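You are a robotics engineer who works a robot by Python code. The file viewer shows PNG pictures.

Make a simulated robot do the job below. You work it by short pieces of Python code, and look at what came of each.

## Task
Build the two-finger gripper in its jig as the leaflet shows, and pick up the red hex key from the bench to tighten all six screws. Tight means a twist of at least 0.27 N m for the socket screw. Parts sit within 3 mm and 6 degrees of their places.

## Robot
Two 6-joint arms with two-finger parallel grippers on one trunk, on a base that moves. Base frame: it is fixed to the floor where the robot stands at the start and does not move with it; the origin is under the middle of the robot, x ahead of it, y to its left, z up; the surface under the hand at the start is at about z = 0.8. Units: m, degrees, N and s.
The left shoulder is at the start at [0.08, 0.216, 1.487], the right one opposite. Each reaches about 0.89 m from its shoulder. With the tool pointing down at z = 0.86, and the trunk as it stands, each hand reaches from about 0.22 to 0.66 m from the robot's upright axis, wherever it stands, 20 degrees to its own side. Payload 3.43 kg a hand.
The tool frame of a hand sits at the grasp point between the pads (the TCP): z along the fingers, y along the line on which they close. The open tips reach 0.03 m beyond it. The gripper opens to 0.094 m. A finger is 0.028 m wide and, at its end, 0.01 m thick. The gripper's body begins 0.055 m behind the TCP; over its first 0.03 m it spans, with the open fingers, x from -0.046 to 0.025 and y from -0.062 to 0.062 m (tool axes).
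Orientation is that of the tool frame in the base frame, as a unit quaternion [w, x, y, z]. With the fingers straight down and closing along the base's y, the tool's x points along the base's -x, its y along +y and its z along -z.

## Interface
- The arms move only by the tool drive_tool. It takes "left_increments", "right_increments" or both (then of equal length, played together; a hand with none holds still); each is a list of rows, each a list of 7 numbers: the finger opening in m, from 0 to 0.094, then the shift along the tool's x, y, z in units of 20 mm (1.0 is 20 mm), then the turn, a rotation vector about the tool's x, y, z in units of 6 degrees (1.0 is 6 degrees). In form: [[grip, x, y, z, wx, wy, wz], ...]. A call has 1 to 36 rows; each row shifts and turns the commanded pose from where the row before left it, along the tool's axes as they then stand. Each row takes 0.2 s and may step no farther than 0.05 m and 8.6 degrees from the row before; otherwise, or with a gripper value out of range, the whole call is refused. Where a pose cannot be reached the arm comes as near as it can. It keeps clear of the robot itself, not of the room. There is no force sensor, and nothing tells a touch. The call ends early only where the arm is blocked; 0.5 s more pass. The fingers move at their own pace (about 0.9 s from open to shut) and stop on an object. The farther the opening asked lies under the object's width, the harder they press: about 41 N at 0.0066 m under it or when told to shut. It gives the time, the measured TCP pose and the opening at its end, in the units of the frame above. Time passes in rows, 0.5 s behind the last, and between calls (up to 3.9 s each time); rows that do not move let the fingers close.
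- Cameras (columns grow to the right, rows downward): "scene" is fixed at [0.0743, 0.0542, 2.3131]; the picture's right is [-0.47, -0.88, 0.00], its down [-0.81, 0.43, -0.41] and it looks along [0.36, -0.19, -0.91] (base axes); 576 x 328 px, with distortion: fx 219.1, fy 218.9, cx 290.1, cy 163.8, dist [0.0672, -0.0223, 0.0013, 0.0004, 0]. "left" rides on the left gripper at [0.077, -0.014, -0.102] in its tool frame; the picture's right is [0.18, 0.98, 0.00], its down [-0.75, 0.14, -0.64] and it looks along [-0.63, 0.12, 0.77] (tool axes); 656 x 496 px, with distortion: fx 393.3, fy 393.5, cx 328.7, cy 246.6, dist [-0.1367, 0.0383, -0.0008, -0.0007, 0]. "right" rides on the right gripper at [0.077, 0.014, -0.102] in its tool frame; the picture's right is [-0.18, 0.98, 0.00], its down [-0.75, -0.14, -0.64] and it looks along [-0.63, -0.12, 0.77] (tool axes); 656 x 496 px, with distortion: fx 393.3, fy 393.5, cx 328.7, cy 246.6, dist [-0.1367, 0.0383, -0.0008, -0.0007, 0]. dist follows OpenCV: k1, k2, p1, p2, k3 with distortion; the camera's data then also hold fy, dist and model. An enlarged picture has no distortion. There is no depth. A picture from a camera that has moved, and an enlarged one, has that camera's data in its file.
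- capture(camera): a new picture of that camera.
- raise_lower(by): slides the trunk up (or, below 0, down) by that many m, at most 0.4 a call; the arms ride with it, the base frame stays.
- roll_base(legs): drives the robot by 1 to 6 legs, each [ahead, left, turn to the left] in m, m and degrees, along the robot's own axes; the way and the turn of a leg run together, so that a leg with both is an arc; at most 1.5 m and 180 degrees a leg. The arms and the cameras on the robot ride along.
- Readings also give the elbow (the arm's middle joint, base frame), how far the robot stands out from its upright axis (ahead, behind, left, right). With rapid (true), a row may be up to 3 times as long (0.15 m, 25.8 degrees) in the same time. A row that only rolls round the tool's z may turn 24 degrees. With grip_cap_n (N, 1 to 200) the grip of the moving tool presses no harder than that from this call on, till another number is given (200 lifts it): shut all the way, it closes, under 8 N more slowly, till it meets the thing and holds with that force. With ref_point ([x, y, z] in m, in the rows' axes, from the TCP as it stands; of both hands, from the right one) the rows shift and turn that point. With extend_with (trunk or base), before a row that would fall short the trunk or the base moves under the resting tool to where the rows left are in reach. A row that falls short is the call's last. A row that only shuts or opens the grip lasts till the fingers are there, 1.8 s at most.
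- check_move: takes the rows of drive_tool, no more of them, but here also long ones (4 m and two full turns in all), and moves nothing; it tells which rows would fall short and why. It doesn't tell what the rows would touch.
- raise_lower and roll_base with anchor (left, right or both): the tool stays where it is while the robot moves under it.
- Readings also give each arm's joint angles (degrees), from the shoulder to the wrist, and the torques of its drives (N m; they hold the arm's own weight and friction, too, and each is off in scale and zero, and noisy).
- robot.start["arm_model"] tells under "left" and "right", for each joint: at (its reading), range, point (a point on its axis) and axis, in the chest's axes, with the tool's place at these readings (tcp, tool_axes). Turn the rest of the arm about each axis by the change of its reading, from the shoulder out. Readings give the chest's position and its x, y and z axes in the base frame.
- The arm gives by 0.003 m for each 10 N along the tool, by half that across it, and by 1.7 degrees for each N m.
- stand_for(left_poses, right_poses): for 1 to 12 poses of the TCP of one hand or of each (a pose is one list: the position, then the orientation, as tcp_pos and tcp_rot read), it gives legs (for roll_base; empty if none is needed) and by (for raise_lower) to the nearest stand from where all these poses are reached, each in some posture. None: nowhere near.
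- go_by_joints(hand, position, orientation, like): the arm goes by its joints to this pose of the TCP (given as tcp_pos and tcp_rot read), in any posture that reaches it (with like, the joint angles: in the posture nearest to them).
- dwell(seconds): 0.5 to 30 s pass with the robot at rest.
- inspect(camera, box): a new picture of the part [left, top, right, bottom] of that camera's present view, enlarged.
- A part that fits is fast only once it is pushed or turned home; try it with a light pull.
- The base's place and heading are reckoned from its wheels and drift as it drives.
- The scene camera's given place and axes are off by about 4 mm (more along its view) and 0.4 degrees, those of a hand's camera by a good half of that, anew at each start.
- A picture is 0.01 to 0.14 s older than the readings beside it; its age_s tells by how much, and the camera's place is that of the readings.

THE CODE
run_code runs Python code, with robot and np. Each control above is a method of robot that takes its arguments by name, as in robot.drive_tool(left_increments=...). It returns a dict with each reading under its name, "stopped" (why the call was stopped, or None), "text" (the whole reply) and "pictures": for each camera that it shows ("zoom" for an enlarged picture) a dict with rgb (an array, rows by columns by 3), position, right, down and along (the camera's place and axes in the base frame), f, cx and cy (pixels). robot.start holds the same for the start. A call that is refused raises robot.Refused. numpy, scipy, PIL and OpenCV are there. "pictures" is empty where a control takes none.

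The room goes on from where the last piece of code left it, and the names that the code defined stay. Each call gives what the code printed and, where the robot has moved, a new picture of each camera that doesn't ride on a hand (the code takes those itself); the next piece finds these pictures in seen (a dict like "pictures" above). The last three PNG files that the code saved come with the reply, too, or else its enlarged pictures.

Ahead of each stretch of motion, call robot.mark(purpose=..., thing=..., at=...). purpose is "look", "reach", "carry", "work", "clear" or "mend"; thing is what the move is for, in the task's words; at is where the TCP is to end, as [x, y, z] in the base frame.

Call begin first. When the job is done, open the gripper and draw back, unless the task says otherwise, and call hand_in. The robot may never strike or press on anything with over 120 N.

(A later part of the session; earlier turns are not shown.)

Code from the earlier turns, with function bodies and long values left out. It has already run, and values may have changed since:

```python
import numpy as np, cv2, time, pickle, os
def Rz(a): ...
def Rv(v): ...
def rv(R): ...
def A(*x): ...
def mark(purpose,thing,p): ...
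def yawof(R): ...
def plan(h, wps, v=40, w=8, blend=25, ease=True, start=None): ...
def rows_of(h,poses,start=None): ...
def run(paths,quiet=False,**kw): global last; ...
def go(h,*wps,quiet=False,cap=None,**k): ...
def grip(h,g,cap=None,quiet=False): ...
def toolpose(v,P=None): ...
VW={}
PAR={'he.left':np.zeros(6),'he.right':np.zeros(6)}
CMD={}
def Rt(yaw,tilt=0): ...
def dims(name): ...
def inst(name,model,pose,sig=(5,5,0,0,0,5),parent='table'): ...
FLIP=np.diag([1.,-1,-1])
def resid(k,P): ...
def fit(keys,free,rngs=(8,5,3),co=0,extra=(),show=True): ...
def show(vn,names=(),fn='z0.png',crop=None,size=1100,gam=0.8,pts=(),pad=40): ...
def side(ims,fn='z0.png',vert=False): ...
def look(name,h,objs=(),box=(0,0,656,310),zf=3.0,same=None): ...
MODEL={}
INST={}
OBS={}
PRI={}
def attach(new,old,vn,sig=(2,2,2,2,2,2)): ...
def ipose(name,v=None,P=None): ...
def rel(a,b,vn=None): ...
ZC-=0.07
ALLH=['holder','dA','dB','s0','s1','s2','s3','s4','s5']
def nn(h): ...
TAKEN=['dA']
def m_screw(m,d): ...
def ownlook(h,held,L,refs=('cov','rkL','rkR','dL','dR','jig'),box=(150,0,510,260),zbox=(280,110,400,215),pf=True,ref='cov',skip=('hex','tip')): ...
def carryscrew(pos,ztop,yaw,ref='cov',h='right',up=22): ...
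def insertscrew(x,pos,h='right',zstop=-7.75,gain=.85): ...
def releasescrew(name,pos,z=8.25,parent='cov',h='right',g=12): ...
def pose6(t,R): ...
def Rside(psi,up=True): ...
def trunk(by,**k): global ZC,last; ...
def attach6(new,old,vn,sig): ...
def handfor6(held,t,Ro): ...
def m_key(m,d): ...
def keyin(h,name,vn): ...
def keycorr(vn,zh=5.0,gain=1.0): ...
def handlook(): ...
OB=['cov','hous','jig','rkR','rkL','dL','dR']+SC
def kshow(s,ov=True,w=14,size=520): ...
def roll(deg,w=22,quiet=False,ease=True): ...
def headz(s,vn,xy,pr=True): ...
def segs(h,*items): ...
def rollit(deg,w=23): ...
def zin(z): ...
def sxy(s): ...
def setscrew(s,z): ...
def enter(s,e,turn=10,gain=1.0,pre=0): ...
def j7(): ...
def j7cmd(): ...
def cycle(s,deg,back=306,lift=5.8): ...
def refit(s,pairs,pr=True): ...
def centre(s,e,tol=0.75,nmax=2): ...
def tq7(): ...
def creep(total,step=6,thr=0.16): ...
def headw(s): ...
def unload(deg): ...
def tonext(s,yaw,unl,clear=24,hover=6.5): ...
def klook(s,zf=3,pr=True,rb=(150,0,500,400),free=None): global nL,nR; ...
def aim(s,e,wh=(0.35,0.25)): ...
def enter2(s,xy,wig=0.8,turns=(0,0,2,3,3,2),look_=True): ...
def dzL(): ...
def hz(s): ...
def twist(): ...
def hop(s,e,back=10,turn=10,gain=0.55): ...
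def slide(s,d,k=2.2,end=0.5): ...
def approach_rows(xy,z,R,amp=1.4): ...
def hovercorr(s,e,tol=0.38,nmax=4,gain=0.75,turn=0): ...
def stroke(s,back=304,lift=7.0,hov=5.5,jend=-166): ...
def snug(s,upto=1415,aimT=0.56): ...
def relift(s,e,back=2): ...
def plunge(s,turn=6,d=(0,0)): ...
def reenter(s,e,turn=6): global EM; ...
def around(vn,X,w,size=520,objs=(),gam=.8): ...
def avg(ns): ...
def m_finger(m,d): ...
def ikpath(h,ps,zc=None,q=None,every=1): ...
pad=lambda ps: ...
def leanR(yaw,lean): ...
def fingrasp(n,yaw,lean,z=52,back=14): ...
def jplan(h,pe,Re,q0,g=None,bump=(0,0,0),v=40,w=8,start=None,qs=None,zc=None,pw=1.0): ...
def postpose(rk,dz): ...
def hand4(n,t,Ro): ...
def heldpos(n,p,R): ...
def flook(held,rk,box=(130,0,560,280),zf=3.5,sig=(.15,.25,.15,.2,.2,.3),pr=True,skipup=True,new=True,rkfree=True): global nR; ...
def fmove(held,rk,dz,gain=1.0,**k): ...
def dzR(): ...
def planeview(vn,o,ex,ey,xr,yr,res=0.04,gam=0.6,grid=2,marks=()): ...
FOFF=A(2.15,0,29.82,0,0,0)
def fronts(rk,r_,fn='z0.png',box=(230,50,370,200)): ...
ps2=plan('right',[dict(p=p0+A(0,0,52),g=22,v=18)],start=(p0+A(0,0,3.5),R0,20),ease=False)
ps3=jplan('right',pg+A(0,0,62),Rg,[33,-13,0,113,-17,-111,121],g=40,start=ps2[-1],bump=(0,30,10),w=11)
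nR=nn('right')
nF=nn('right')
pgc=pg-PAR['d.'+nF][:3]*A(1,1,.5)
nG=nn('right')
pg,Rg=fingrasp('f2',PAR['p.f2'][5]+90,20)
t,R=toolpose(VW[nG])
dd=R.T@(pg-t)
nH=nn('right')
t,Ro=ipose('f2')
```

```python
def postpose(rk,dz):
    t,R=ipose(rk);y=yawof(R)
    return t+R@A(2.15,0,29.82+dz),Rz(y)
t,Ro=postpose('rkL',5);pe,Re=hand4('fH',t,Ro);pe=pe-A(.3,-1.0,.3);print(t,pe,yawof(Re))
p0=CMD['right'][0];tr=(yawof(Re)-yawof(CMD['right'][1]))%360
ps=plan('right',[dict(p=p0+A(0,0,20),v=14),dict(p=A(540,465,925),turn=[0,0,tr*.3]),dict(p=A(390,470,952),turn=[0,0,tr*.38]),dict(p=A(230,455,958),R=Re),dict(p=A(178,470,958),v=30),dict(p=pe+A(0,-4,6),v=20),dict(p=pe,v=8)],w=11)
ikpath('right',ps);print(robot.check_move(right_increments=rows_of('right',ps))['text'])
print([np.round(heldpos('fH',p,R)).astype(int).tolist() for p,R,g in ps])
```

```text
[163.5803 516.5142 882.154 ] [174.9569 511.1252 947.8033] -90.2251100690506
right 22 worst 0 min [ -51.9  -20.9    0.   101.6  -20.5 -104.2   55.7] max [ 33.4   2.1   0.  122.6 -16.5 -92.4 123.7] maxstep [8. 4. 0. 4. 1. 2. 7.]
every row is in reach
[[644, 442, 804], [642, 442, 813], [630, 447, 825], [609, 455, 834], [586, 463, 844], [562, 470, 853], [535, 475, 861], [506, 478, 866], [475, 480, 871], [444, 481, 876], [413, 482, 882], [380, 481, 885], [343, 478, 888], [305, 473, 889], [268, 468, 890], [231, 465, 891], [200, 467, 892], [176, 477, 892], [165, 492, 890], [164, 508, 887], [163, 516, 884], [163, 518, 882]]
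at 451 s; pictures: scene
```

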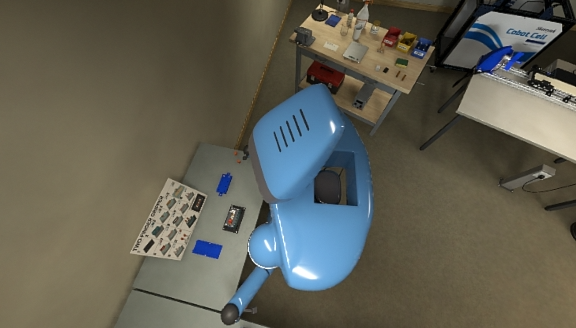

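```python
mark('carry','the second silver finger onto the left rack post',pe)
run({'right':ps},rapid=True)
_fl=flook
def flook(held,rk,box=(110,0,540,280),zf=3.5,sig=(0,.1,0,0,0,.2),pr=True,new=True,rkfree=False):
    global nR
    objs=list(OB)+[held]
    if new:
        nR=nn('right');v=look(nR,'right',objs,box=box,zf=zf);v['skip']=dict(VW['L109']['skip'])
    v=VW[nR]
    for n in objs:
        if INST[n][0]=='screw': v['skip'][n]=('hex','tip')
    if INST[held][0]=='finger': v['skip'][held]=('up',)
    ks=[(nR,o) for o in objs if o not in(held,'dL','dR','hous')]
    PRI['p.hous']=(PAR['p.hous'].copy(),A(.4,.4,0,0,0,.3));PRI['p.'+held]=(PAR['p.'+held].copy(),A(*sig))
    fit(ks,['d.'+nR],rngs=(10,6),co=12,show=False)
    fr=['d.'+nR,'p.hous','p.'+held]
    for k in('fR','fL'):
        if k in objs: PRI['p.'+k]=(PAR['p.'+k].copy(),A(.3,.2,.1,.3,.3,.5));fr.append('p.'+k)
    fit(ks+[(nR,held)],fr,rngs=(6,4,3),show=False)
    if pr:
        print('; '.join(f"{k[1]} {len(OBS[k]['idx'])} {np.median(abs(resid(k,PAR))):.2f}" for k in ks+[(nR,held)] if k in OBS and len(OBS[k]['idx'])))
        for f in fr: print(' ',f,np.round(PAR[f],2))
    v.pop('gi',None)
    return rel(held,rk,nR) if rk else None
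r_=flook('fH','rkL')-FOFF;print('finger in rack frame',np.round(r_,2))
show(nR,['fH','rkL','fR','cov','sFL','sFR'],fn='z1.png',size=1200)
fronts('rkL',r_,box=(280,40,420,190))
```

```text
r t=455.5 cmd [175.  511.1 947.8] yaw -90.2 d [ 2.6 -0.7  2.4] dr [0.04 0.14 0.05] g 6.3 q [-47.2, 1.8, 0.0, 102.4, -17.0, -92.6, 55.6] tq [-0.43, 12.01, -0.71, 4.35, -0.35, 0.29, 0.13] chest 1461
cov 99 1.37; jig 28 0.16; rkR 3 2.16; rkL 10 0.80; sFR 44 0.94; sBR 37 1.42; sFL 45 1.02; sBL 44 0.93; fR 106 0.79; fH 51 1.02
  d.R287 [ 0.76 -1.57  1.11  0.21  0.16  0.1 ]
  p.hous [-0.07  0.33  7.11 -0.03 -0.01 -0.66]
  p.fH [ 16.95 -11.43 -64.09   0.19 -20.32 -89.84]
  p.fR [ 2.1  -0.1  19.72  0.73 -0.27 -0.15]
finger in rack frame [-0.44  0.19  5.87 -0.22 -0.12  0.18]
at 456 s; pictures: scene, z1.png, z0.png
```

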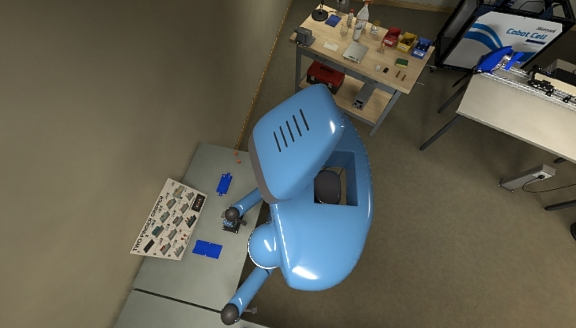

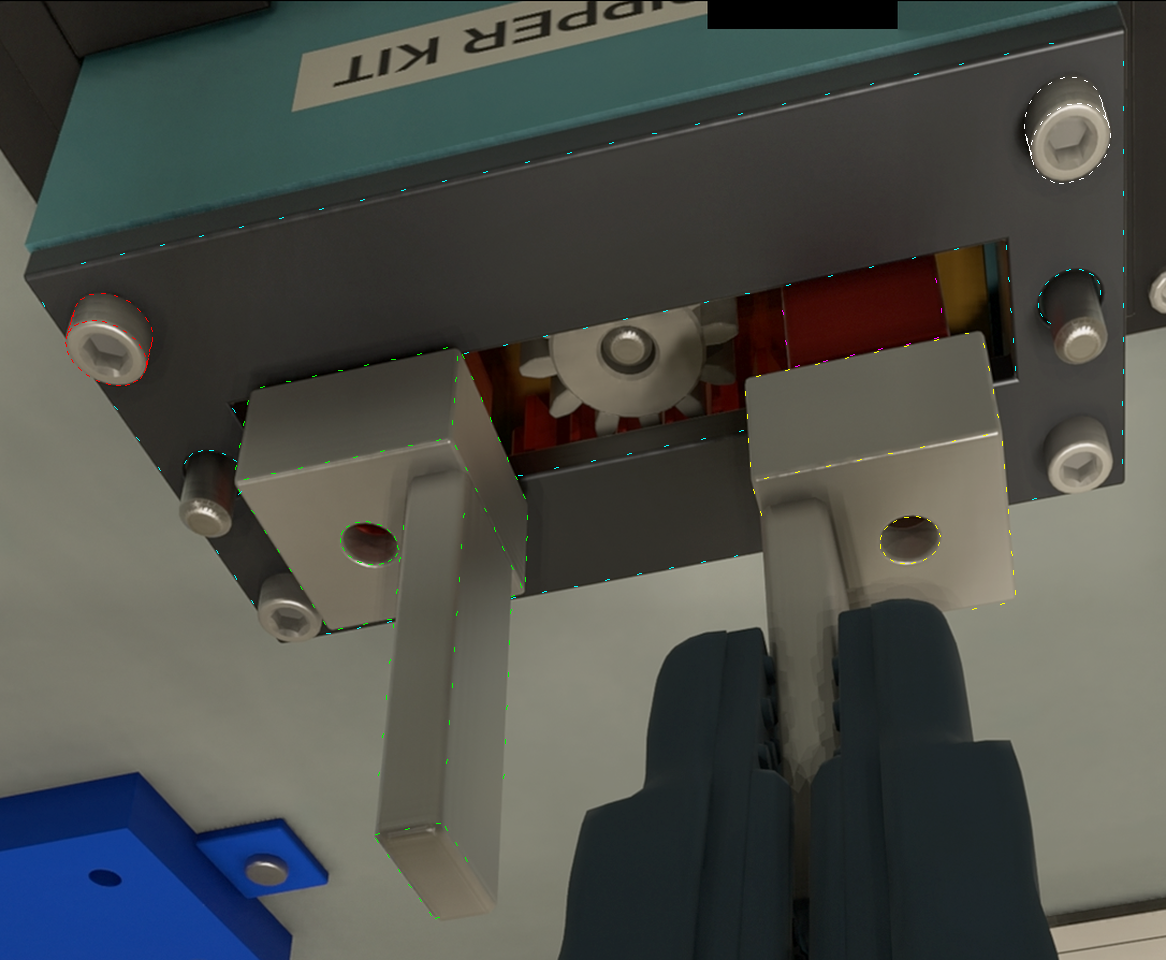

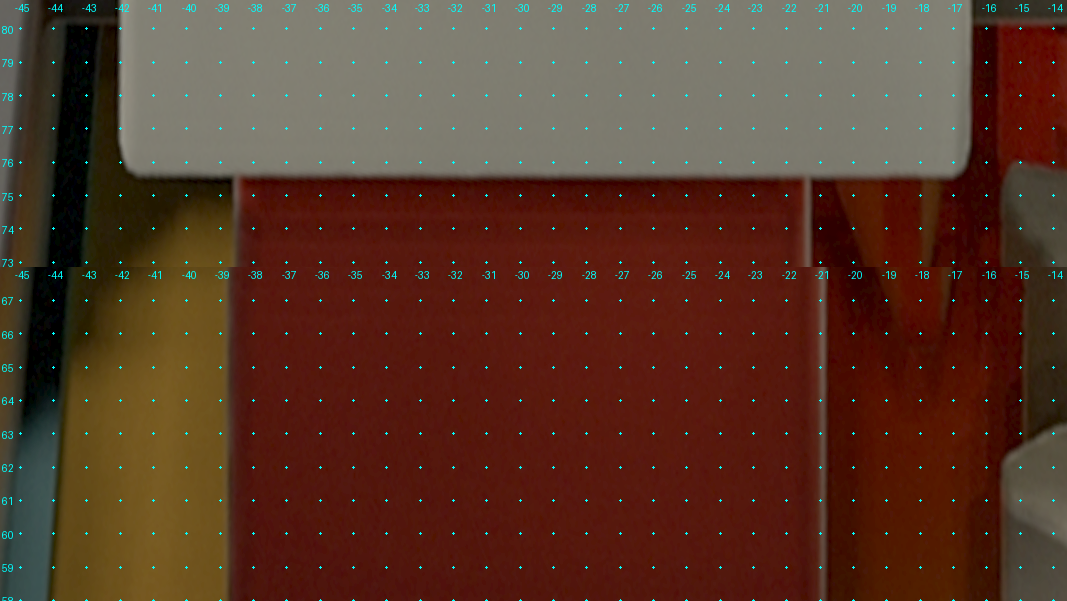

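```python
PAR['p.rkL'][0]=-29.72
p=CMD['right'][0]+A(-.5,0.3,-4.9)
go('right',dict(p=p,n=3),ease=False);print(dzR())
r_=flook('fH','rkL',pr=False)-FOFF;print('finger in rack frame',np.round(r_,2))
fronts('rkL',r_,box=(280,40,420,190))
```

```text
r t=456.5 cmd [174.5 511.4 942.9] yaw -90.2 d [ 1.9 -0.8  1.4] dr [0.04 0.14 0.05] g 6.3 q [-47.4, 1.8, 0.0, 101.3, -17.0, -91.7, 56.0] tq [-0.36, 12.08, -0.17, 5.23, -0.23, 0.24, 0.07] chest 1461
[ 0.7351 -1.9788  0.9894]
finger in rack frame [ 0.39  0.13  0.45 -0.21 -0.07 -0.02]
at 456 s; pictures: scene, z0.png
```

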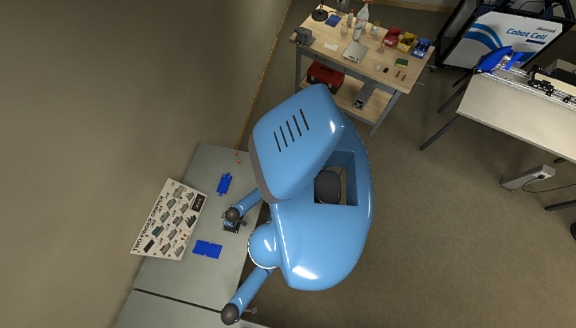

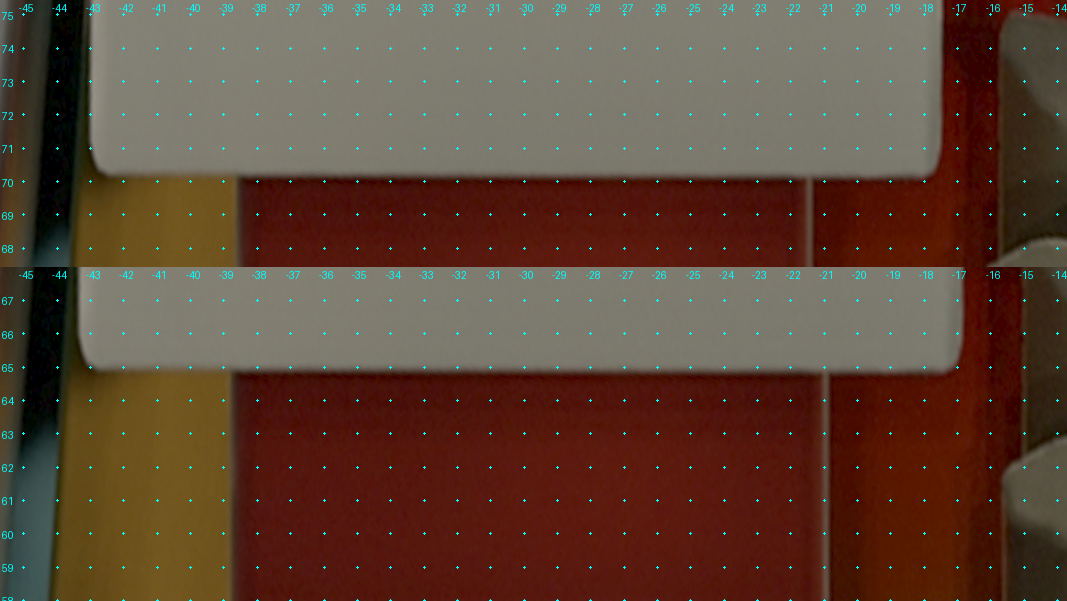

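```python
p0=CMD['right'][0].copy();R=CMD['right'][1]
ps=[(p0+A(du,dv,dz),R,0) for du,dv,dz in((.35,.1,0),(.35,.15,-.7),(.4,.6,-1.5),(.4,1.1,-2.1),(.35,.8,-3.4),(.3,.4,-5.0))]
run({'right':ps});print(dzR())
r_=flook('fH','rkL',pr=False)-FOFF;print('finger in rack frame',np.round(r_,2))
fronts('rkL',r_,box=(280,40,420,190))
```

```text
r t=458.0 cmd [174.8 511.8 937.9] yaw -90.2 d [0.6 0.2 1.9] dr [0.04 0.14 0.05] g 6.3 q [-47.2, 1.8, 0.0, 100.5, -16.9, -90.9, 56.1] tq [-0.47, 11.87, -1.07, 4.2, -0.24, 0.31, 0.02] chest 1461
[ 0.6677 -1.2382  1.479 ]
finger in rack frame [ 0.19 -0.54 -4.11 -0.18 -0.11 -0.02]
at 458 s; pictures: scene, z0.png
```

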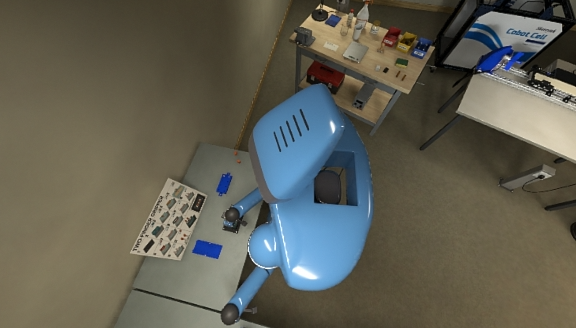

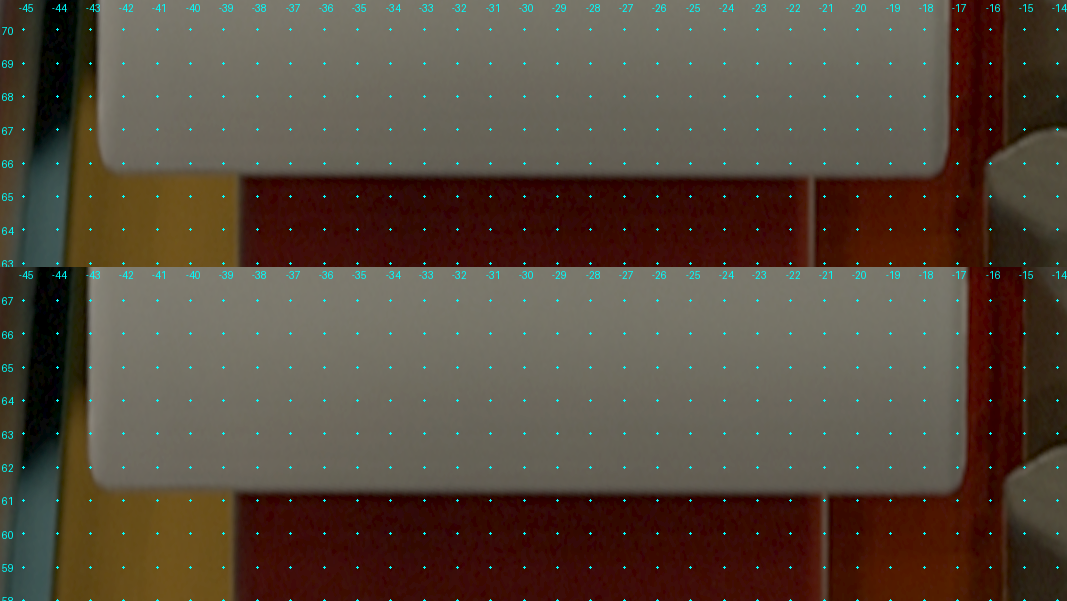

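```python
p=CMD['right'][0]+A(0,-0.1,-9.8)
mark('work','press the second silver finger home on the left rack post',p)
go('right',dict(p=p,n=4),ease=False);print(dzR())
r_=flook('fH','rkL',pr=False)-FOFF;print('finger in rack frame',np.round(r_,2))
assert r_[2]<-9.6
p0=CMD['right'][0].copy();R0=CMD['right'][1]
mark('clear','the second silver finger on the left rack post',p0+A(0,0,48))
run({'right':[(p0+A(0,0,2),R0,0),(p0+A(0,0,3.5),R0,0)]},quiet=True);grip('right',17)
inst('fL','finger',(2.15,0,29.82-10.3,0,0,0),sig=(.3,.3,.3,.3,.3,.6),parent='rkL');OB.append('fL')
nR=nn('right');v=look(nR,'right',list(OB),box=(110,0,540,280),zf=3.5);v['skip']=dict(VW['R282']['skip']);v['skip']['fL']=('up',)
fit([(nR,o) for o in OB if o not in('dL','dR','hous')],['d.'+nR,'p.hous','p.fR','p.fL'],rngs=(8,5,3))
show(nR,['fR','fL','cov'],fn='z0.png',size=1100,pad=10)
for s in('s3','s5'): print(INST[s],np.round(ipose(s)[0],2),np.round(PAR['p.'+s],2))
print(dims(INST['holder'][0]),np.round(ipose('holder')[0],2),TAKEN,ALLH)
```

```text
r t=458.9 cmd [174.8 511.7 928.1] yaw -90.2 d [ 1.  -0.4  4.9] dr [0.29 0.15 0.05] g 6.3 q [-47.3, 1.8, 0.0, 99.4, -17.1, -89.7, 56.5] tq [-1.42, 8.23, -0.75, 0.97, 0.55, 0.12, 0.11] chest 1461
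[-0.2979 -0.5539  5.4775]
finger in rack frame [ 0.45 -0.62 -9.63 -0.36 -0.1   0.01]
r t=460.3 cmd [174.8 511.7 931.6] yaw -90.2 d [1.  0.7 1.1] dr [-0.02  0.29  0.08] g 17.1 q [-47.2, 1.6, 0.0, 99.6, -16.9, -89.7, 56.4] tq [-0.71, 11.53, -0.8, 4.43, -0.24, 0.08, 0.06] chest 1461
R291/cov 86/86 1.14; R291/jig 29/29 0.08; R291/rkR 3/3 2.40; R291/sFR 45/45 0.74; R291/sBR 30/30 1.41; R291/sFL 45/45 1.14; R291/sBL 44/44 0.78; R291/fR 88/89 0.58; R291/fL 42/51 0.51
d.R291 [ 0.78 -1.39  0.48  0.22  0.23  0.14] +- [0.11 0.13 0.04 0.04 0.04 0.05]
p.hous [-0.07  0.35  7.11 -0.03 -0.01 -0.55] +- [0.07 0.11 0.   0.   0.   0.06]
p.fR [ 2.27  0.2  19.45  0.9  -0.49 -0.38] +- [0.05 0.08 0.08 0.13 0.08 0.13]
p.fL [ 2.71  0.27 19.85  0.29  0.28  0.36] +- [0.07 0.14 0.17 0.23 0.23 0.21]
('screw', 'holder') [461.56 688.89 821.07] [52.6  19.87 20.92 -0.29  0.28  0.  ]
('screw', 'holder') [462.02 648.95 821.28] [ 52.67 -20.08  21.15  -0.06   0.17   0.  ]
{'a': 67.44, 'b': 34.97, 'h': 15.5, 'tx': 79.75, 'tz': 6.48, 'tr': 4.71} [409.14 668.52 800.18] ['dA', 'dB', 's4', 's0', 's1', 's2'] ['holder', 'dA', 'dB', 's0', 's1', 's2', 's3', 's4', 's5']
at 460 s; pictures: scene, z0.png
```

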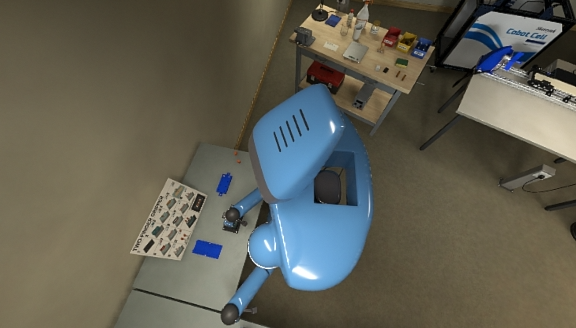

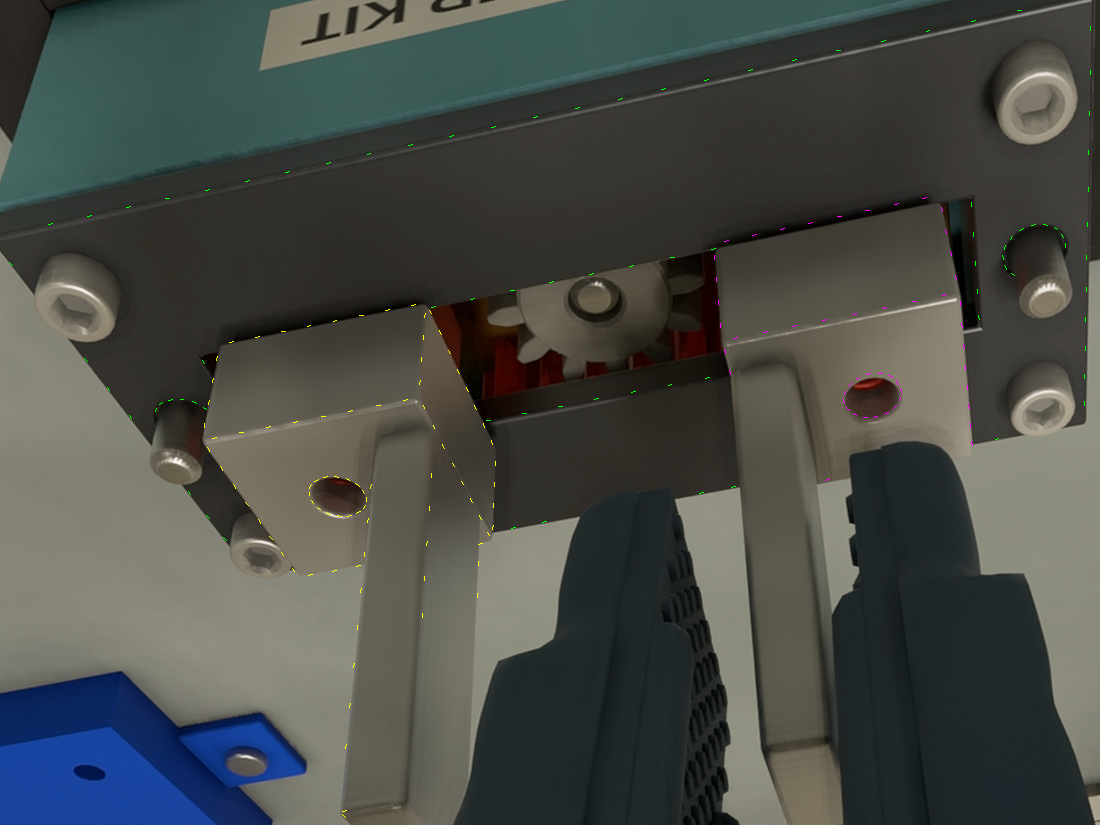

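```python
mark('clear','the second silver finger on the left rack post',CMD['right'][0]+A(0,0,45))
trunk(45,) ;print(ZC,CMD['right'][0])
XO=-9.3
def screwgrasp(s,yaw,dz=0):
    c=ipose(s)[0];R=Rt(yaw);return c-R[:,0]*XO+A(0,0,29.2+dz),R
pe,Re=screwgrasp('s5',-135,16)
ps=jplan('right',pe,Re,[-10,0,0,90,0,-90,60],g=18,bump=(0,10,45),w=9,pw=.8)
print([np.round(p[0]).astype(int).tolist() for p in ps]);ikpath('right',ps)
print(robot.check_move(right_increments=rows_of('right',ps))['text'])
```

```text
l t=461.5 cmd [-215.  285. 1022.] yaw -87.8 d [-2.6  3.8 -1. ] dr [-0.14 -0.32 -0.37] g 15.6 q [55.7, -6.0, 0.0, 118.1, 0.0, -112.3, -64.7] tq [0.03, 7.71, 0.11, 7.28, -0.07, -0.19, 0.01] chest 1506
r t=461.5 cmd [174.8 511.7 976.6] yaw -90.2 d [ 1.3 -0.3  2.1] dr [-0.02  0.29  0.08] g 17.1 q [-47.2, 1.6, 0.0, 99.5, -16.9, -89.7, 56.4] tq [-0.52, 12.27, -0.43, 4.99, -0.31, 0.11, -0.07] chest 1506
1.5059999999999998 [174.7569 511.7252 976.6033]
[[181, 522, 982], [199, 543, 986], [226, 571, 986], [257, 595, 979], [289, 614, 967], [322, 627, 951], [355, 637, 932], [388, 642, 911], [421, 644, 889], [445, 643, 874], [455, 642, 866]]
right 11 worst 0 min [-45.2   2.4   0.   73.4 -16.4 -94.2  49.6] max [  6.2   8.4   0.   99.4  -0.  -81.9  55.6] maxstep [6. 1. 0. 4. 2. 3. 2.]
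every row is in reach
at 461 s; pictures: scene
```

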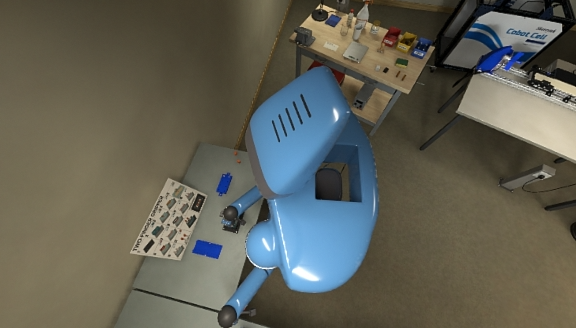

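```python
mark('reach','a socket screw in the blue holder',pe)
run({'right':ps},rapid=True)
def hlook(s,others):
    global nR
    nR=nn('right');objs=['holder']+others;v=look(nR,'right',objs,box=(130,0,530,260),zf=3.5);v['skip']={n:('hex','tip') for n in others}
    fit([(nR,o) for o in objs],['d.'+nR],rngs=(8,5),co=12,show=False)
    PRI['p.'+s]=(PAR['p.'+s].copy(),A(.3,.3,.1,.5,.5,0))
    fit([(nR,o) for o in objs],['d.'+nR,'p.'+s],rngs=(4,3));v.pop('gi',None)
hlook('s5',['s5','s3'])
show(nR,['holder','s5','s3'],fn='z0.png',size=1000)
```

```text
r t=464.4 cmd [455.4 642.4 866.5] yaw -135.0 d [-0.1 -0.5  0.7] dr [0.08 0.08 0.05] g 18.0 q [6.1, 8.0, 0.0, 74.1, 0.1, -82.0, 49.6] tq [-0.82, 12.9, -1.07, 4.28, 0.11, -0.2, 0.08] chest 1506
R292/holder 54/55 0.14; R292/s5 44/45 0.33
d.R292 [-0.14 -1.52  0.34  0.09  0.08  0.02] +- [0.13 0.06 0.13 0.05 0.05 0.04]
p.s5 [ 52.32 -20.2   21.13  -0.     0.12   0.  ] +- [0.1  0.06 0.1  0.45 0.44 0.  ]
at 464 s; pictures: scene, z0.png
```

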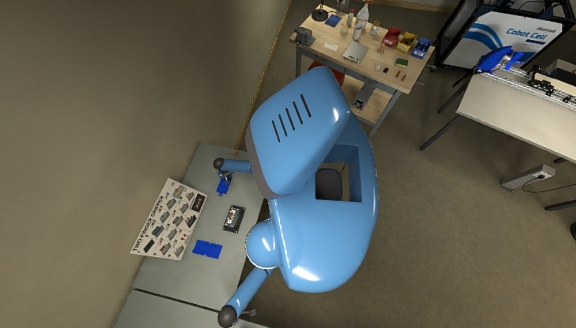

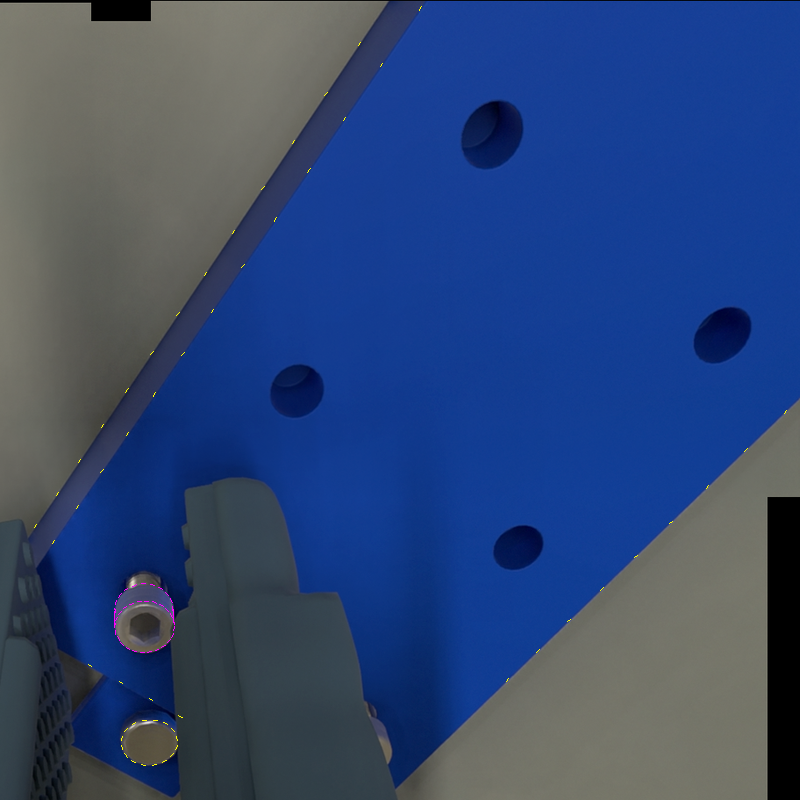

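```python
pe,Re=screwgrasp('s5',-135);pc=pe-PAR['d.'+nR][:3]*A(.8,.8,1)
go('right',dict(p=pc,g=14,v=7))
hlook('s5',['s5','s3'])
t,R=toolpose(VW[nR]);sh=R.T@(ipose('s5')[0]-t);print('screw in hand',np.round(sh,2))
around(nR,ipose('s5')[0],25,objs=['s5'],size=700).save('z0.png')
```

```text
r t=465.5 cmd [455.2 643.5 850.1] yaw -135.0 d [ 0.6 -0.7  0.5] dr [0.   0.16 0.17] g 13.9 q [6.2, 9.0, 0.0, 69.8, 0.0, -78.7, 49.4] tq [-1.1, 13.38, -0.73, 4.46, 0.01, -0.15, -0.06] chest 1506
R293/holder 43/47 0.23; R293/s5 27/33 0.29
d.R293 [ 1.05 -1.46  0.66  0.09 -0.    0.07] +- [0.14 0.05 0.13 0.05 0.06 0.04]
p.s5 [ 52.25 -20.17  21.12  -0.1    0.02   0.  ] +- [0.12 0.07 0.1  0.43 0.47 0.  ]
screw in hand [-8.59  1.02 29.53]
at 466 s; pictures: scene, z0.png
```

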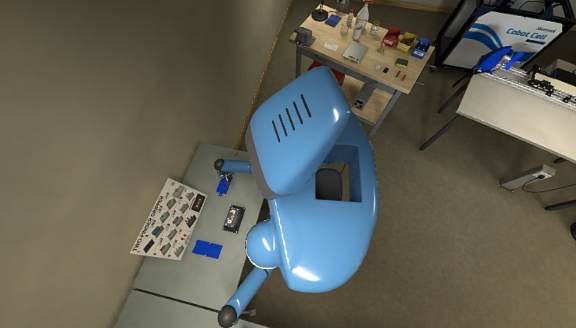

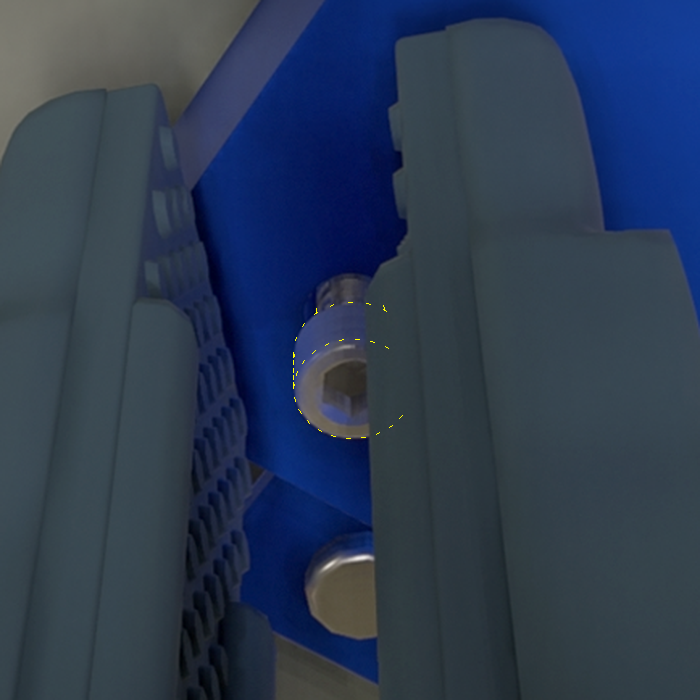

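```python
R=CMD['right'][1];p=CMD['right'][0]+R@A(0.55,0.8,0.2)
go('right',dict(p=p,g=11,n=2),ease=False,quiet=True);grip('right',0)
nR=nn('right');v=look(nR,'right',['holder','s5','s3'],box=(130,0,530,260),zf=3.5);v['skip']={n:('hex','tip') for n in('s5','s3')}
fit([(nR,'holder')],['d.'+nR],rngs=(6,4,3))
t,R=toolpose(VW[nR]);sh=R.T@(ipose('s5')[0]-t);print('screw in hand',np.round(sh,2))
nZ=nR+'z';look(nZ,'right',['s5'],box=(270,130,390,230),zf=6,same=nR)
im1=around(nZ,ipose('s5')[0],15,objs=['s5'],size=600,gam=.6);side([im1],'z0.png')
```

```text
r t=467.3 cmd [454.2 643.6 849.9] yaw -135.0 d [ 1.3 -0.8  0.1] dr [0.   0.16 0.17] g 7.0 q [6.1, 9.2, 0.0, 69.4, 0.0, -78.5, 49.5] tq [-1.03, 13.9, -0.6, 4.13, 0.11, -0.04, -0.07] chest 1506
R294/holder 31/33 0.15
d.R294 [ 0.63 -1.29 -0.41  0.07  0.02  0.07] +- [0.4  0.06 0.13 0.05 0.06 0.04]
screw in hand [-9.33 -0.19 28.26]
at 467 s; pictures: scene, z0.png
```

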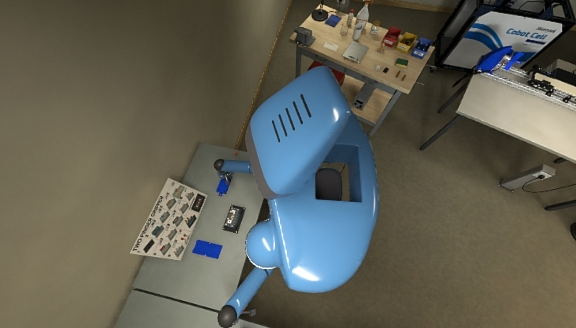

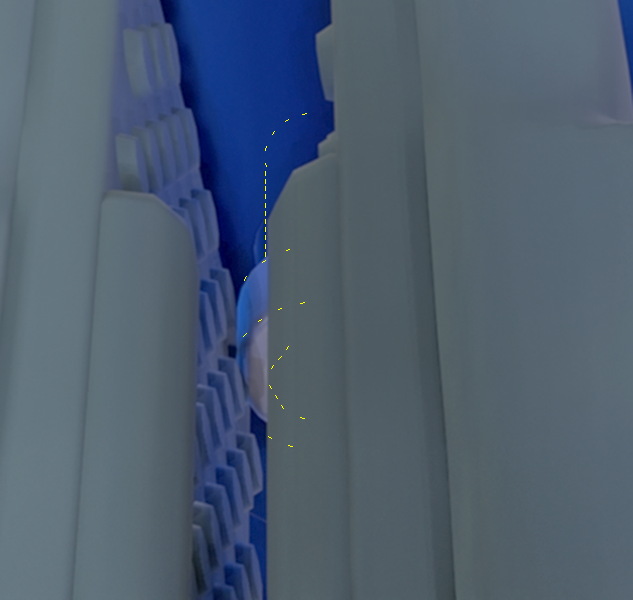

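```python
attach('sH','s5',nR,sig=(.3,.3,.3,1,1,0));PAR['p.sH'][1]=0.1;print(np.round(PAR['p.sH'],2))
p=CMD['right'][0]+A(0,0,17)
mark('carry','a socket screw to the left finger',p)
go('right',dict(p=p,v=7))
def tiplook(fn='z0.png',free=True):
    global nR
    nR=nn('right');v=look(nR,'right',['sH'],box=(270,120,390,220),zf=6);v['skip']={'sH':('hex',)}
    k=PAR['p.sH'].copy()
    im=around(nR,ipose('sH',v)[0]-A(0,0,6),13,objs=['sH'],size=700,gam=.6);side([im,around(nR,ipose('sH',v)[0]-A(0,0,6),13,objs=[],size=700,gam=.6)],fn)
tiplook()
```

```text
[ -9.33   0.1  -28.26   0.07  -0.13 135.49]
r t=468.4 cmd [454.2 643.6 866.9] yaw -135.0 d [ 1.7 -0.7 -0.3] dr [-0.08  0.08  0.17] g 7.0 q [6.1, 8.3, 0.0, 73.8, 0.0, -82.0, 49.5] tq [-0.27, 12.93, -0.91, 4.33, 0.06, -0.17, 0.06] chest 1506
at 468 s; pictures: scene, z0.png
```

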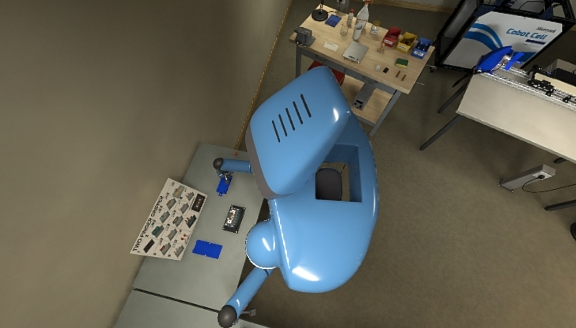

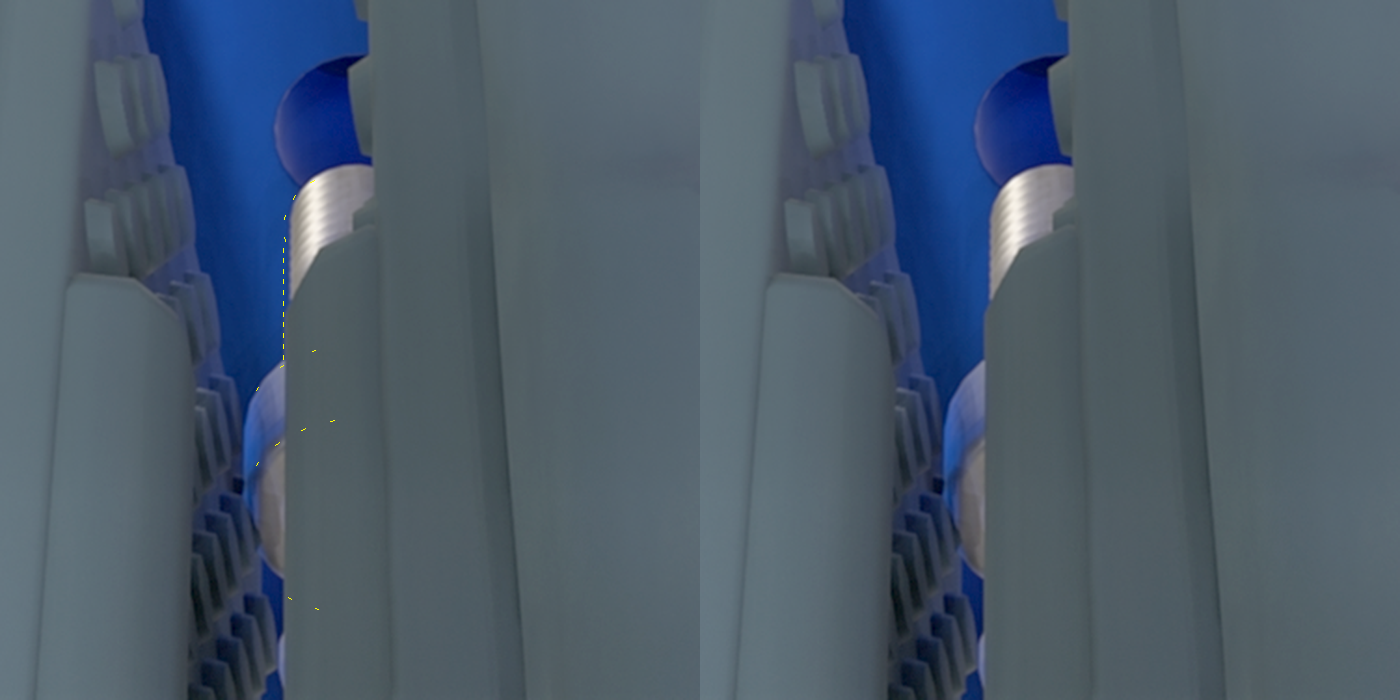

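```python
PAR['p.sH'][1]=-0.15;PAR['p.sH'][3:5]=0
def tipin(): x=PAR['p.sH'];return FLIP@(x[:3]+Rv([x[3],x[4],0])@A(0,0,-16))
def holew(f): t,R=ipose(f);return t+R@A(0,0,15.85)
yw=yawof(ipose('hous')[1])+180;Re=Rt(yw);pe=holew('fL')+A(0,0,4)-Re@tipin()-A(.6,-1.2,.5)+A(-.8,0,0);print(pe)
p0=CMD['right'][0]
ps=plan('right',[dict(p=A(420,640,905),turn=[0,0,-8]),dict(p=A(310,615,942),turn=[0,0,-18]),dict(p=A(160,590,946),R=Re),dict(p=A(137,535,944),v=30),dict(p=pe+A(-5,0,5),v=14),dict(p=pe,v=6)])
print([np.round(p[0]).astype(int).tolist() for p in ps]);ikpath('right',ps)
t=robot.check_move(right_increments=rows_of('right',ps))['text'];assert t.startswith('every'),t
mark('carry','a socket screw to the left finger',pe)
run({'right':ps})
def slook(f,box=(130,0,530,280),zf=4,pr=True):
    global nR
    objs=list(OB);nR=nn('right');v=look(nR,'right',objs+['sH'],box=box,zf=zf);v['skip']=dict(VW['L109']['skip'])
    for n in objs:
        if INST[n][0]=='screw': v['skip'][n]=('hex','tip')
    v['skip']['sH']=('hex',)
    ks=[(nR,o) for o in objs if o not in('dL','dR','hous')]
    PRI['p.hous']=(PAR['p.hous'].copy(),A(.4,.4,0,0,0,.3))
    fit(ks,['d.'+nR],rngs=(10,6),co=12,show=False)
    PRI['p.'+f]=(PAR['p.'+f].copy(),A(.4,.3,.1,.3,.3,.5))
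    fit(ks,['d.'+nR,'p.hous','p.'+f],rngs=(6,4,3),show=False)
    t,R=toolpose(v);e=t+R@tipin()-holew(f)
    if pr:
        print('; '.join(f"{k[1]} {len(OBS[k]['idx'])} {np.median(abs(resid(k,PAR))):.2f}" for k in ks if k in OBS and len(OBS[k]['idx'])))
        print('tip-hole',np.round(e,2),'d',np.round(PAR['d.'+nR],2),'hous',np.round(PAR['p.hous'],2),f,np.round(PAR['p.'+f],2))
    v.pop('gi',None);return e
e=slook('fL')
side([show(nR,['fL','cov','sFL','sBL'],fn=None,size=900),around(nR,holew('fL'),16,objs=['fL','sH'],size=700,gam=.6)])
```

```text
[151.9585 517.1716 930.7932]
[[446, 643, 876], [425, 640, 895], [393, 634, 914], [357, 626, 926], [321, 618, 937], [283, 611, 942], [245, 604, 944], [206, 598, 945], [172, 588, 945], [151, 568, 945], [142, 544, 944], [142, 527, 940], [147, 519, 935], [151, 517, 932], [152, 517, 931]]
right 15 worst 0 min [-40.4   7.2   0.   74.6   0.  -95.2  53. ] max [  4.8  18.    0.   86.4   0.  -83.8 141. ] maxstep [ 5.  3.  0.  4.  0.  4. 11.]
r t=471.7 cmd [152.  517.2 930.8] yaw -179.9 d [ 2.2 -0.1  0.7] dr [0.   0.   0.07] g 7.0 q [-40.3, 11.9, 0.0, 80.6, -0.1, -92.5, 140.8] tq [-0.71, 15.1, -0.8, 4.75, 0.13, 0.01, 0.02] chest 1506
cov 39 0.52; jig 99 0.17; rkL 10 0.54; sFL 43 0.42; sBL 44 0.49; fL 14 0.31
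tip-hole [-0.92 -0.5   3.63] d [ 0.73 -1.8   0.12  0.04 -0.05  0.18] hous [ 0.17  0.25  7.11 -0.03 -0.01 -0.61] fL [ 2.67  0.24 19.85  0.29  0.24  0.29]
at 472 s; pictures: scene, z0.png
```

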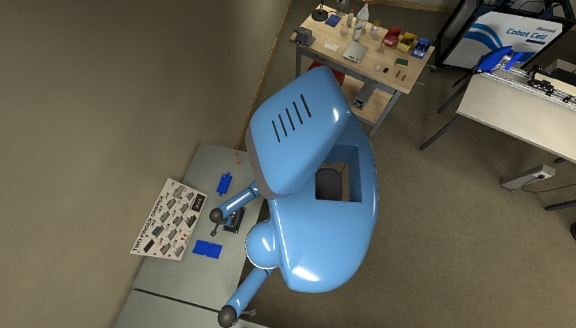

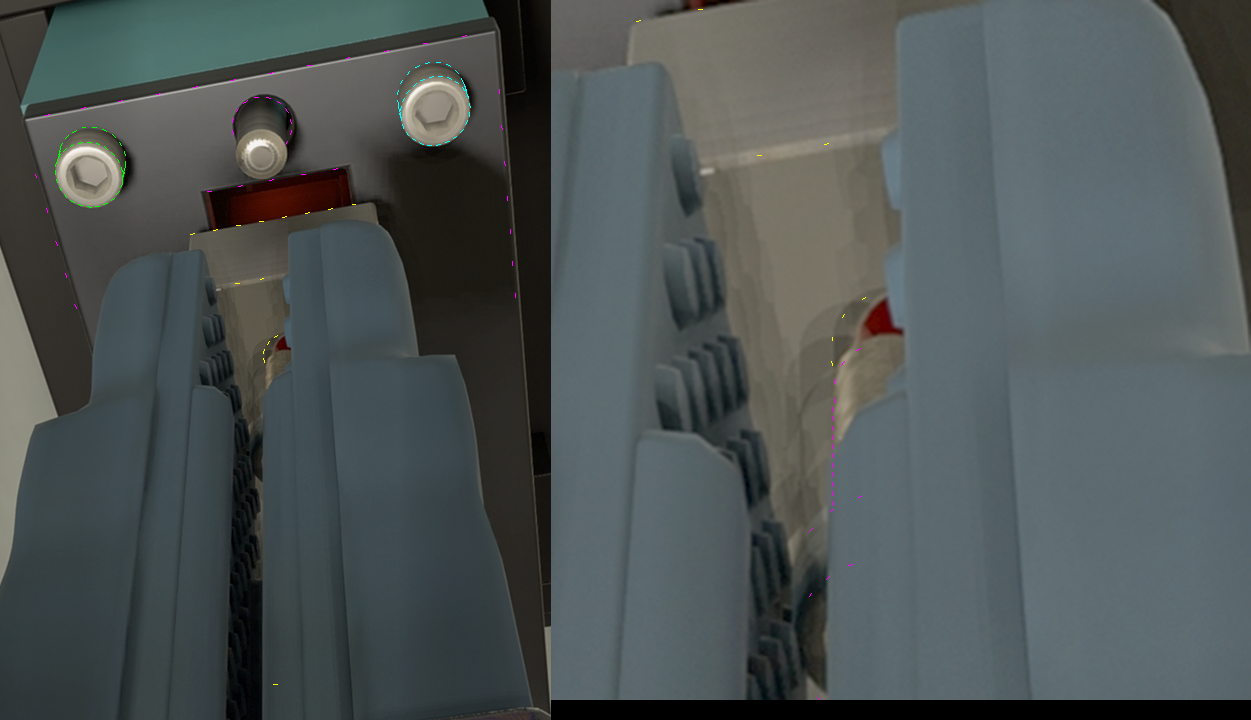

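```python
p0=CMD['right'][0].copy();p=p0+A(.75,.4,0)
go('right',dict(p=p+A(0,0,-1.8),n=2),dict(p=p+A(0,0,-7.5),n=3),ease=False,blend=1);print(dzR())
e=slook('fL')
side([show(nR,['fL','cov','sFL','sBL'],fn=None,size=900),around(nR,holew('fL'),16,objs=['fL','sH'],size=700,gam=.6)])
```

```text
r t=473.1 cmd [152.7 517.6 923.3] yaw -179.9 d [ 2.1 -0.2  0.7] dr [0.11 0.04 0.18] g 7.0 q [-40.2, 12.0, 0.0, 79.2, -0.1, -91.1, 140.6] tq [-0.7, 15.68, -0.98, 4.16, 0.08, -0.01, 0.0] chest 1506
[ 0.6113 -1.1435  0.8448]
cov 39 0.53; jig 97 0.21; rkL 9 0.29; sFL 44 0.39; sBL 43 0.54; fL 11 0.73
tip-hole [-0.17  0.62 -3.85] d [ 0.92 -1.41  0.16  0.09 -0.02  0.2 ] hous [ 0.2   0.2   7.11 -0.03 -0.01 -0.61] fL [ 2.63  0.46 19.87  0.2  -0.13  0.2 ]
at 473 s; pictures: scene, z0.png
```

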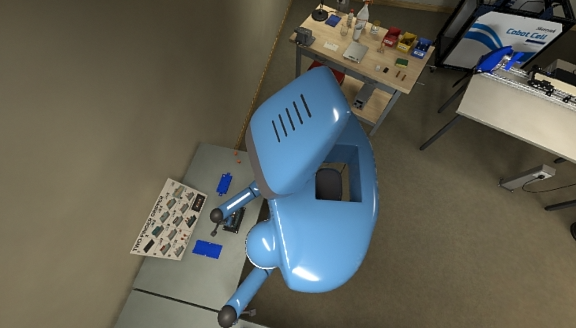

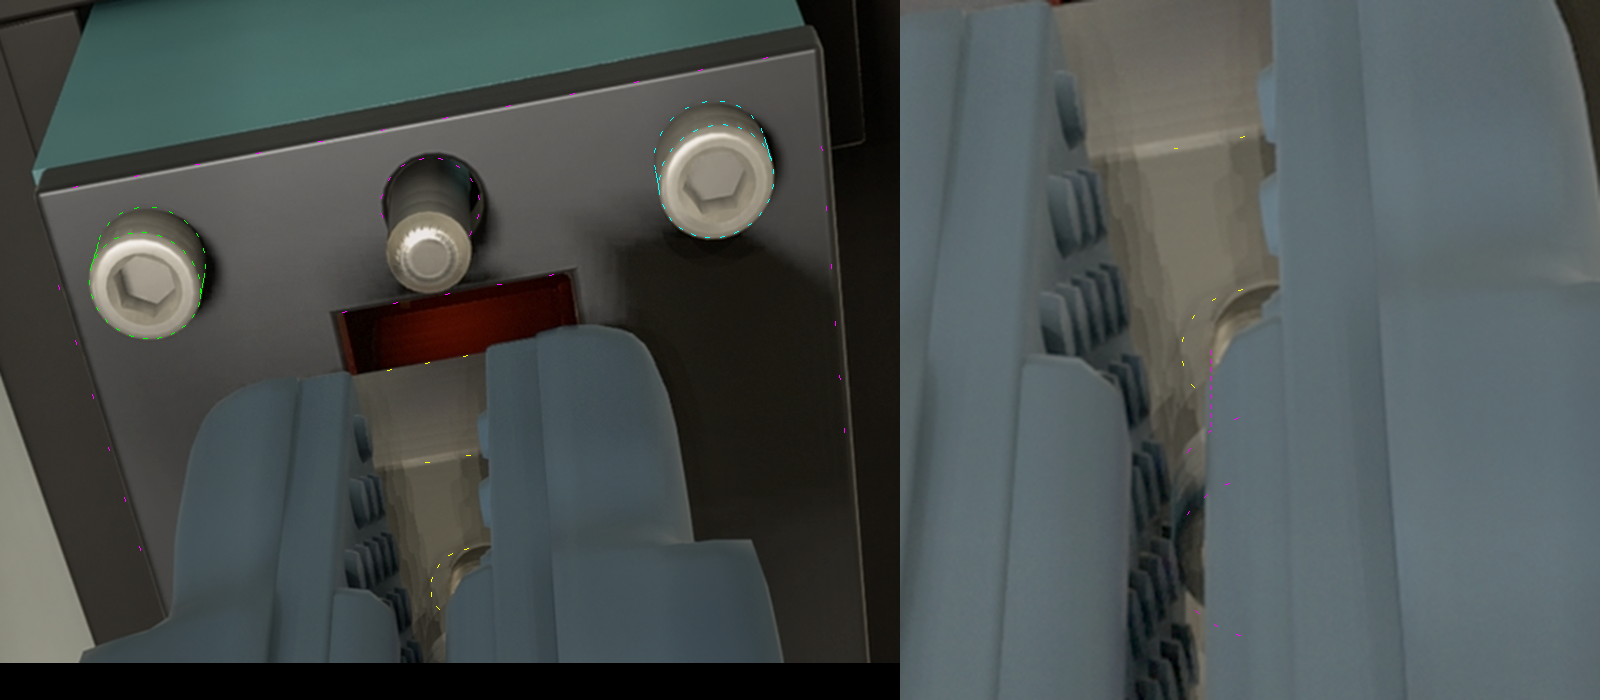

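```python
p=CMD['right'][0]+A(0,-.35,-7.4)
go('right',dict(p=p,n=4),ease=False);print(dzR())
e=slook('fL')
assert e[2]<-10 and dzR()[2]<2.2
mark('clear','the socket screw in the left finger',p+A(-10,0,15))
grip('right',14)
inst('sL','screw',(0,0,15.85+3.3,0,0,0),sig=(.3,.3,1.5,1,1,0),parent='fL')
nR=nn('right');v=look(nR,'right',list(OB)+['sL'],box=(130,0,530,280),zf=4);v['skip']=dict(VW['R297']['skip']);v['skip']['sL']=('hex','tip')
fit([(nR,o) for o in OB if o not in('dL','dR','hous')],['d.'+nR],rngs=(6,4))
side([around(nR,holew('fL')+A(0,0,4),18,objs=['fL','sL'],size=700,gam=.6)])
```

```text
r t=474.1 cmd [152.7 517.2 915.9] yaw -179.9 d [ 1.5 -0.1 -0.7] dr [0.11 0.04 0.18] g 7.0 q [-40.2, 12.1, 0.0, 77.6, -0.1, -89.7, 140.7] tq [-0.43, 15.42, -1.03, 4.21, 0.18, 0.0, -0.01] chest 1506
[ 1.1191 -1.2052  0.1188]
cov 35 0.92; jig 98 0.16; rkL 4 1.34; sFL 44 0.43; sBL 42 0.67; fL 5 0.50
tip-hole [ -0.2    0.02 -11.66] d [ 0.6  -1.5  -0.26  0.03 -0.09  0.19] hous [ 0.11  0.28  7.11 -0.03 -0.01 -0.58] fL [ 2.82  0.4  19.87  0.21 -0.28  0.13]
r t=474.9 cmd [152.7 517.2 915.9] yaw -179.9 d [ 0.6 -2.1  1. ] dr [0.11 0.04 0.18] g 14.0 q [-40.3, 12.0, 0.0, 77.9, 0.0, -89.9, 140.7] tq [-0.62, 15.36, -0.87, 5.03, 0.06, -0.13, 0.01] chest 1506
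R299/cov 36/36 1.72; R299/jig 92/92 0.22; R299/rkL 4/6 2.25; R299/sFL 44/44 0.47; R299/sBL 44/44 0.56; R299/fL 23/25 0.68
d.R299 [ 0.59 -2.16  0.59 -0.03 -0.12  0.18] +- [0.05 0.03 0.07 0.02 0.02 0.02]
at 475 s; pictures: scene, z0.png
```

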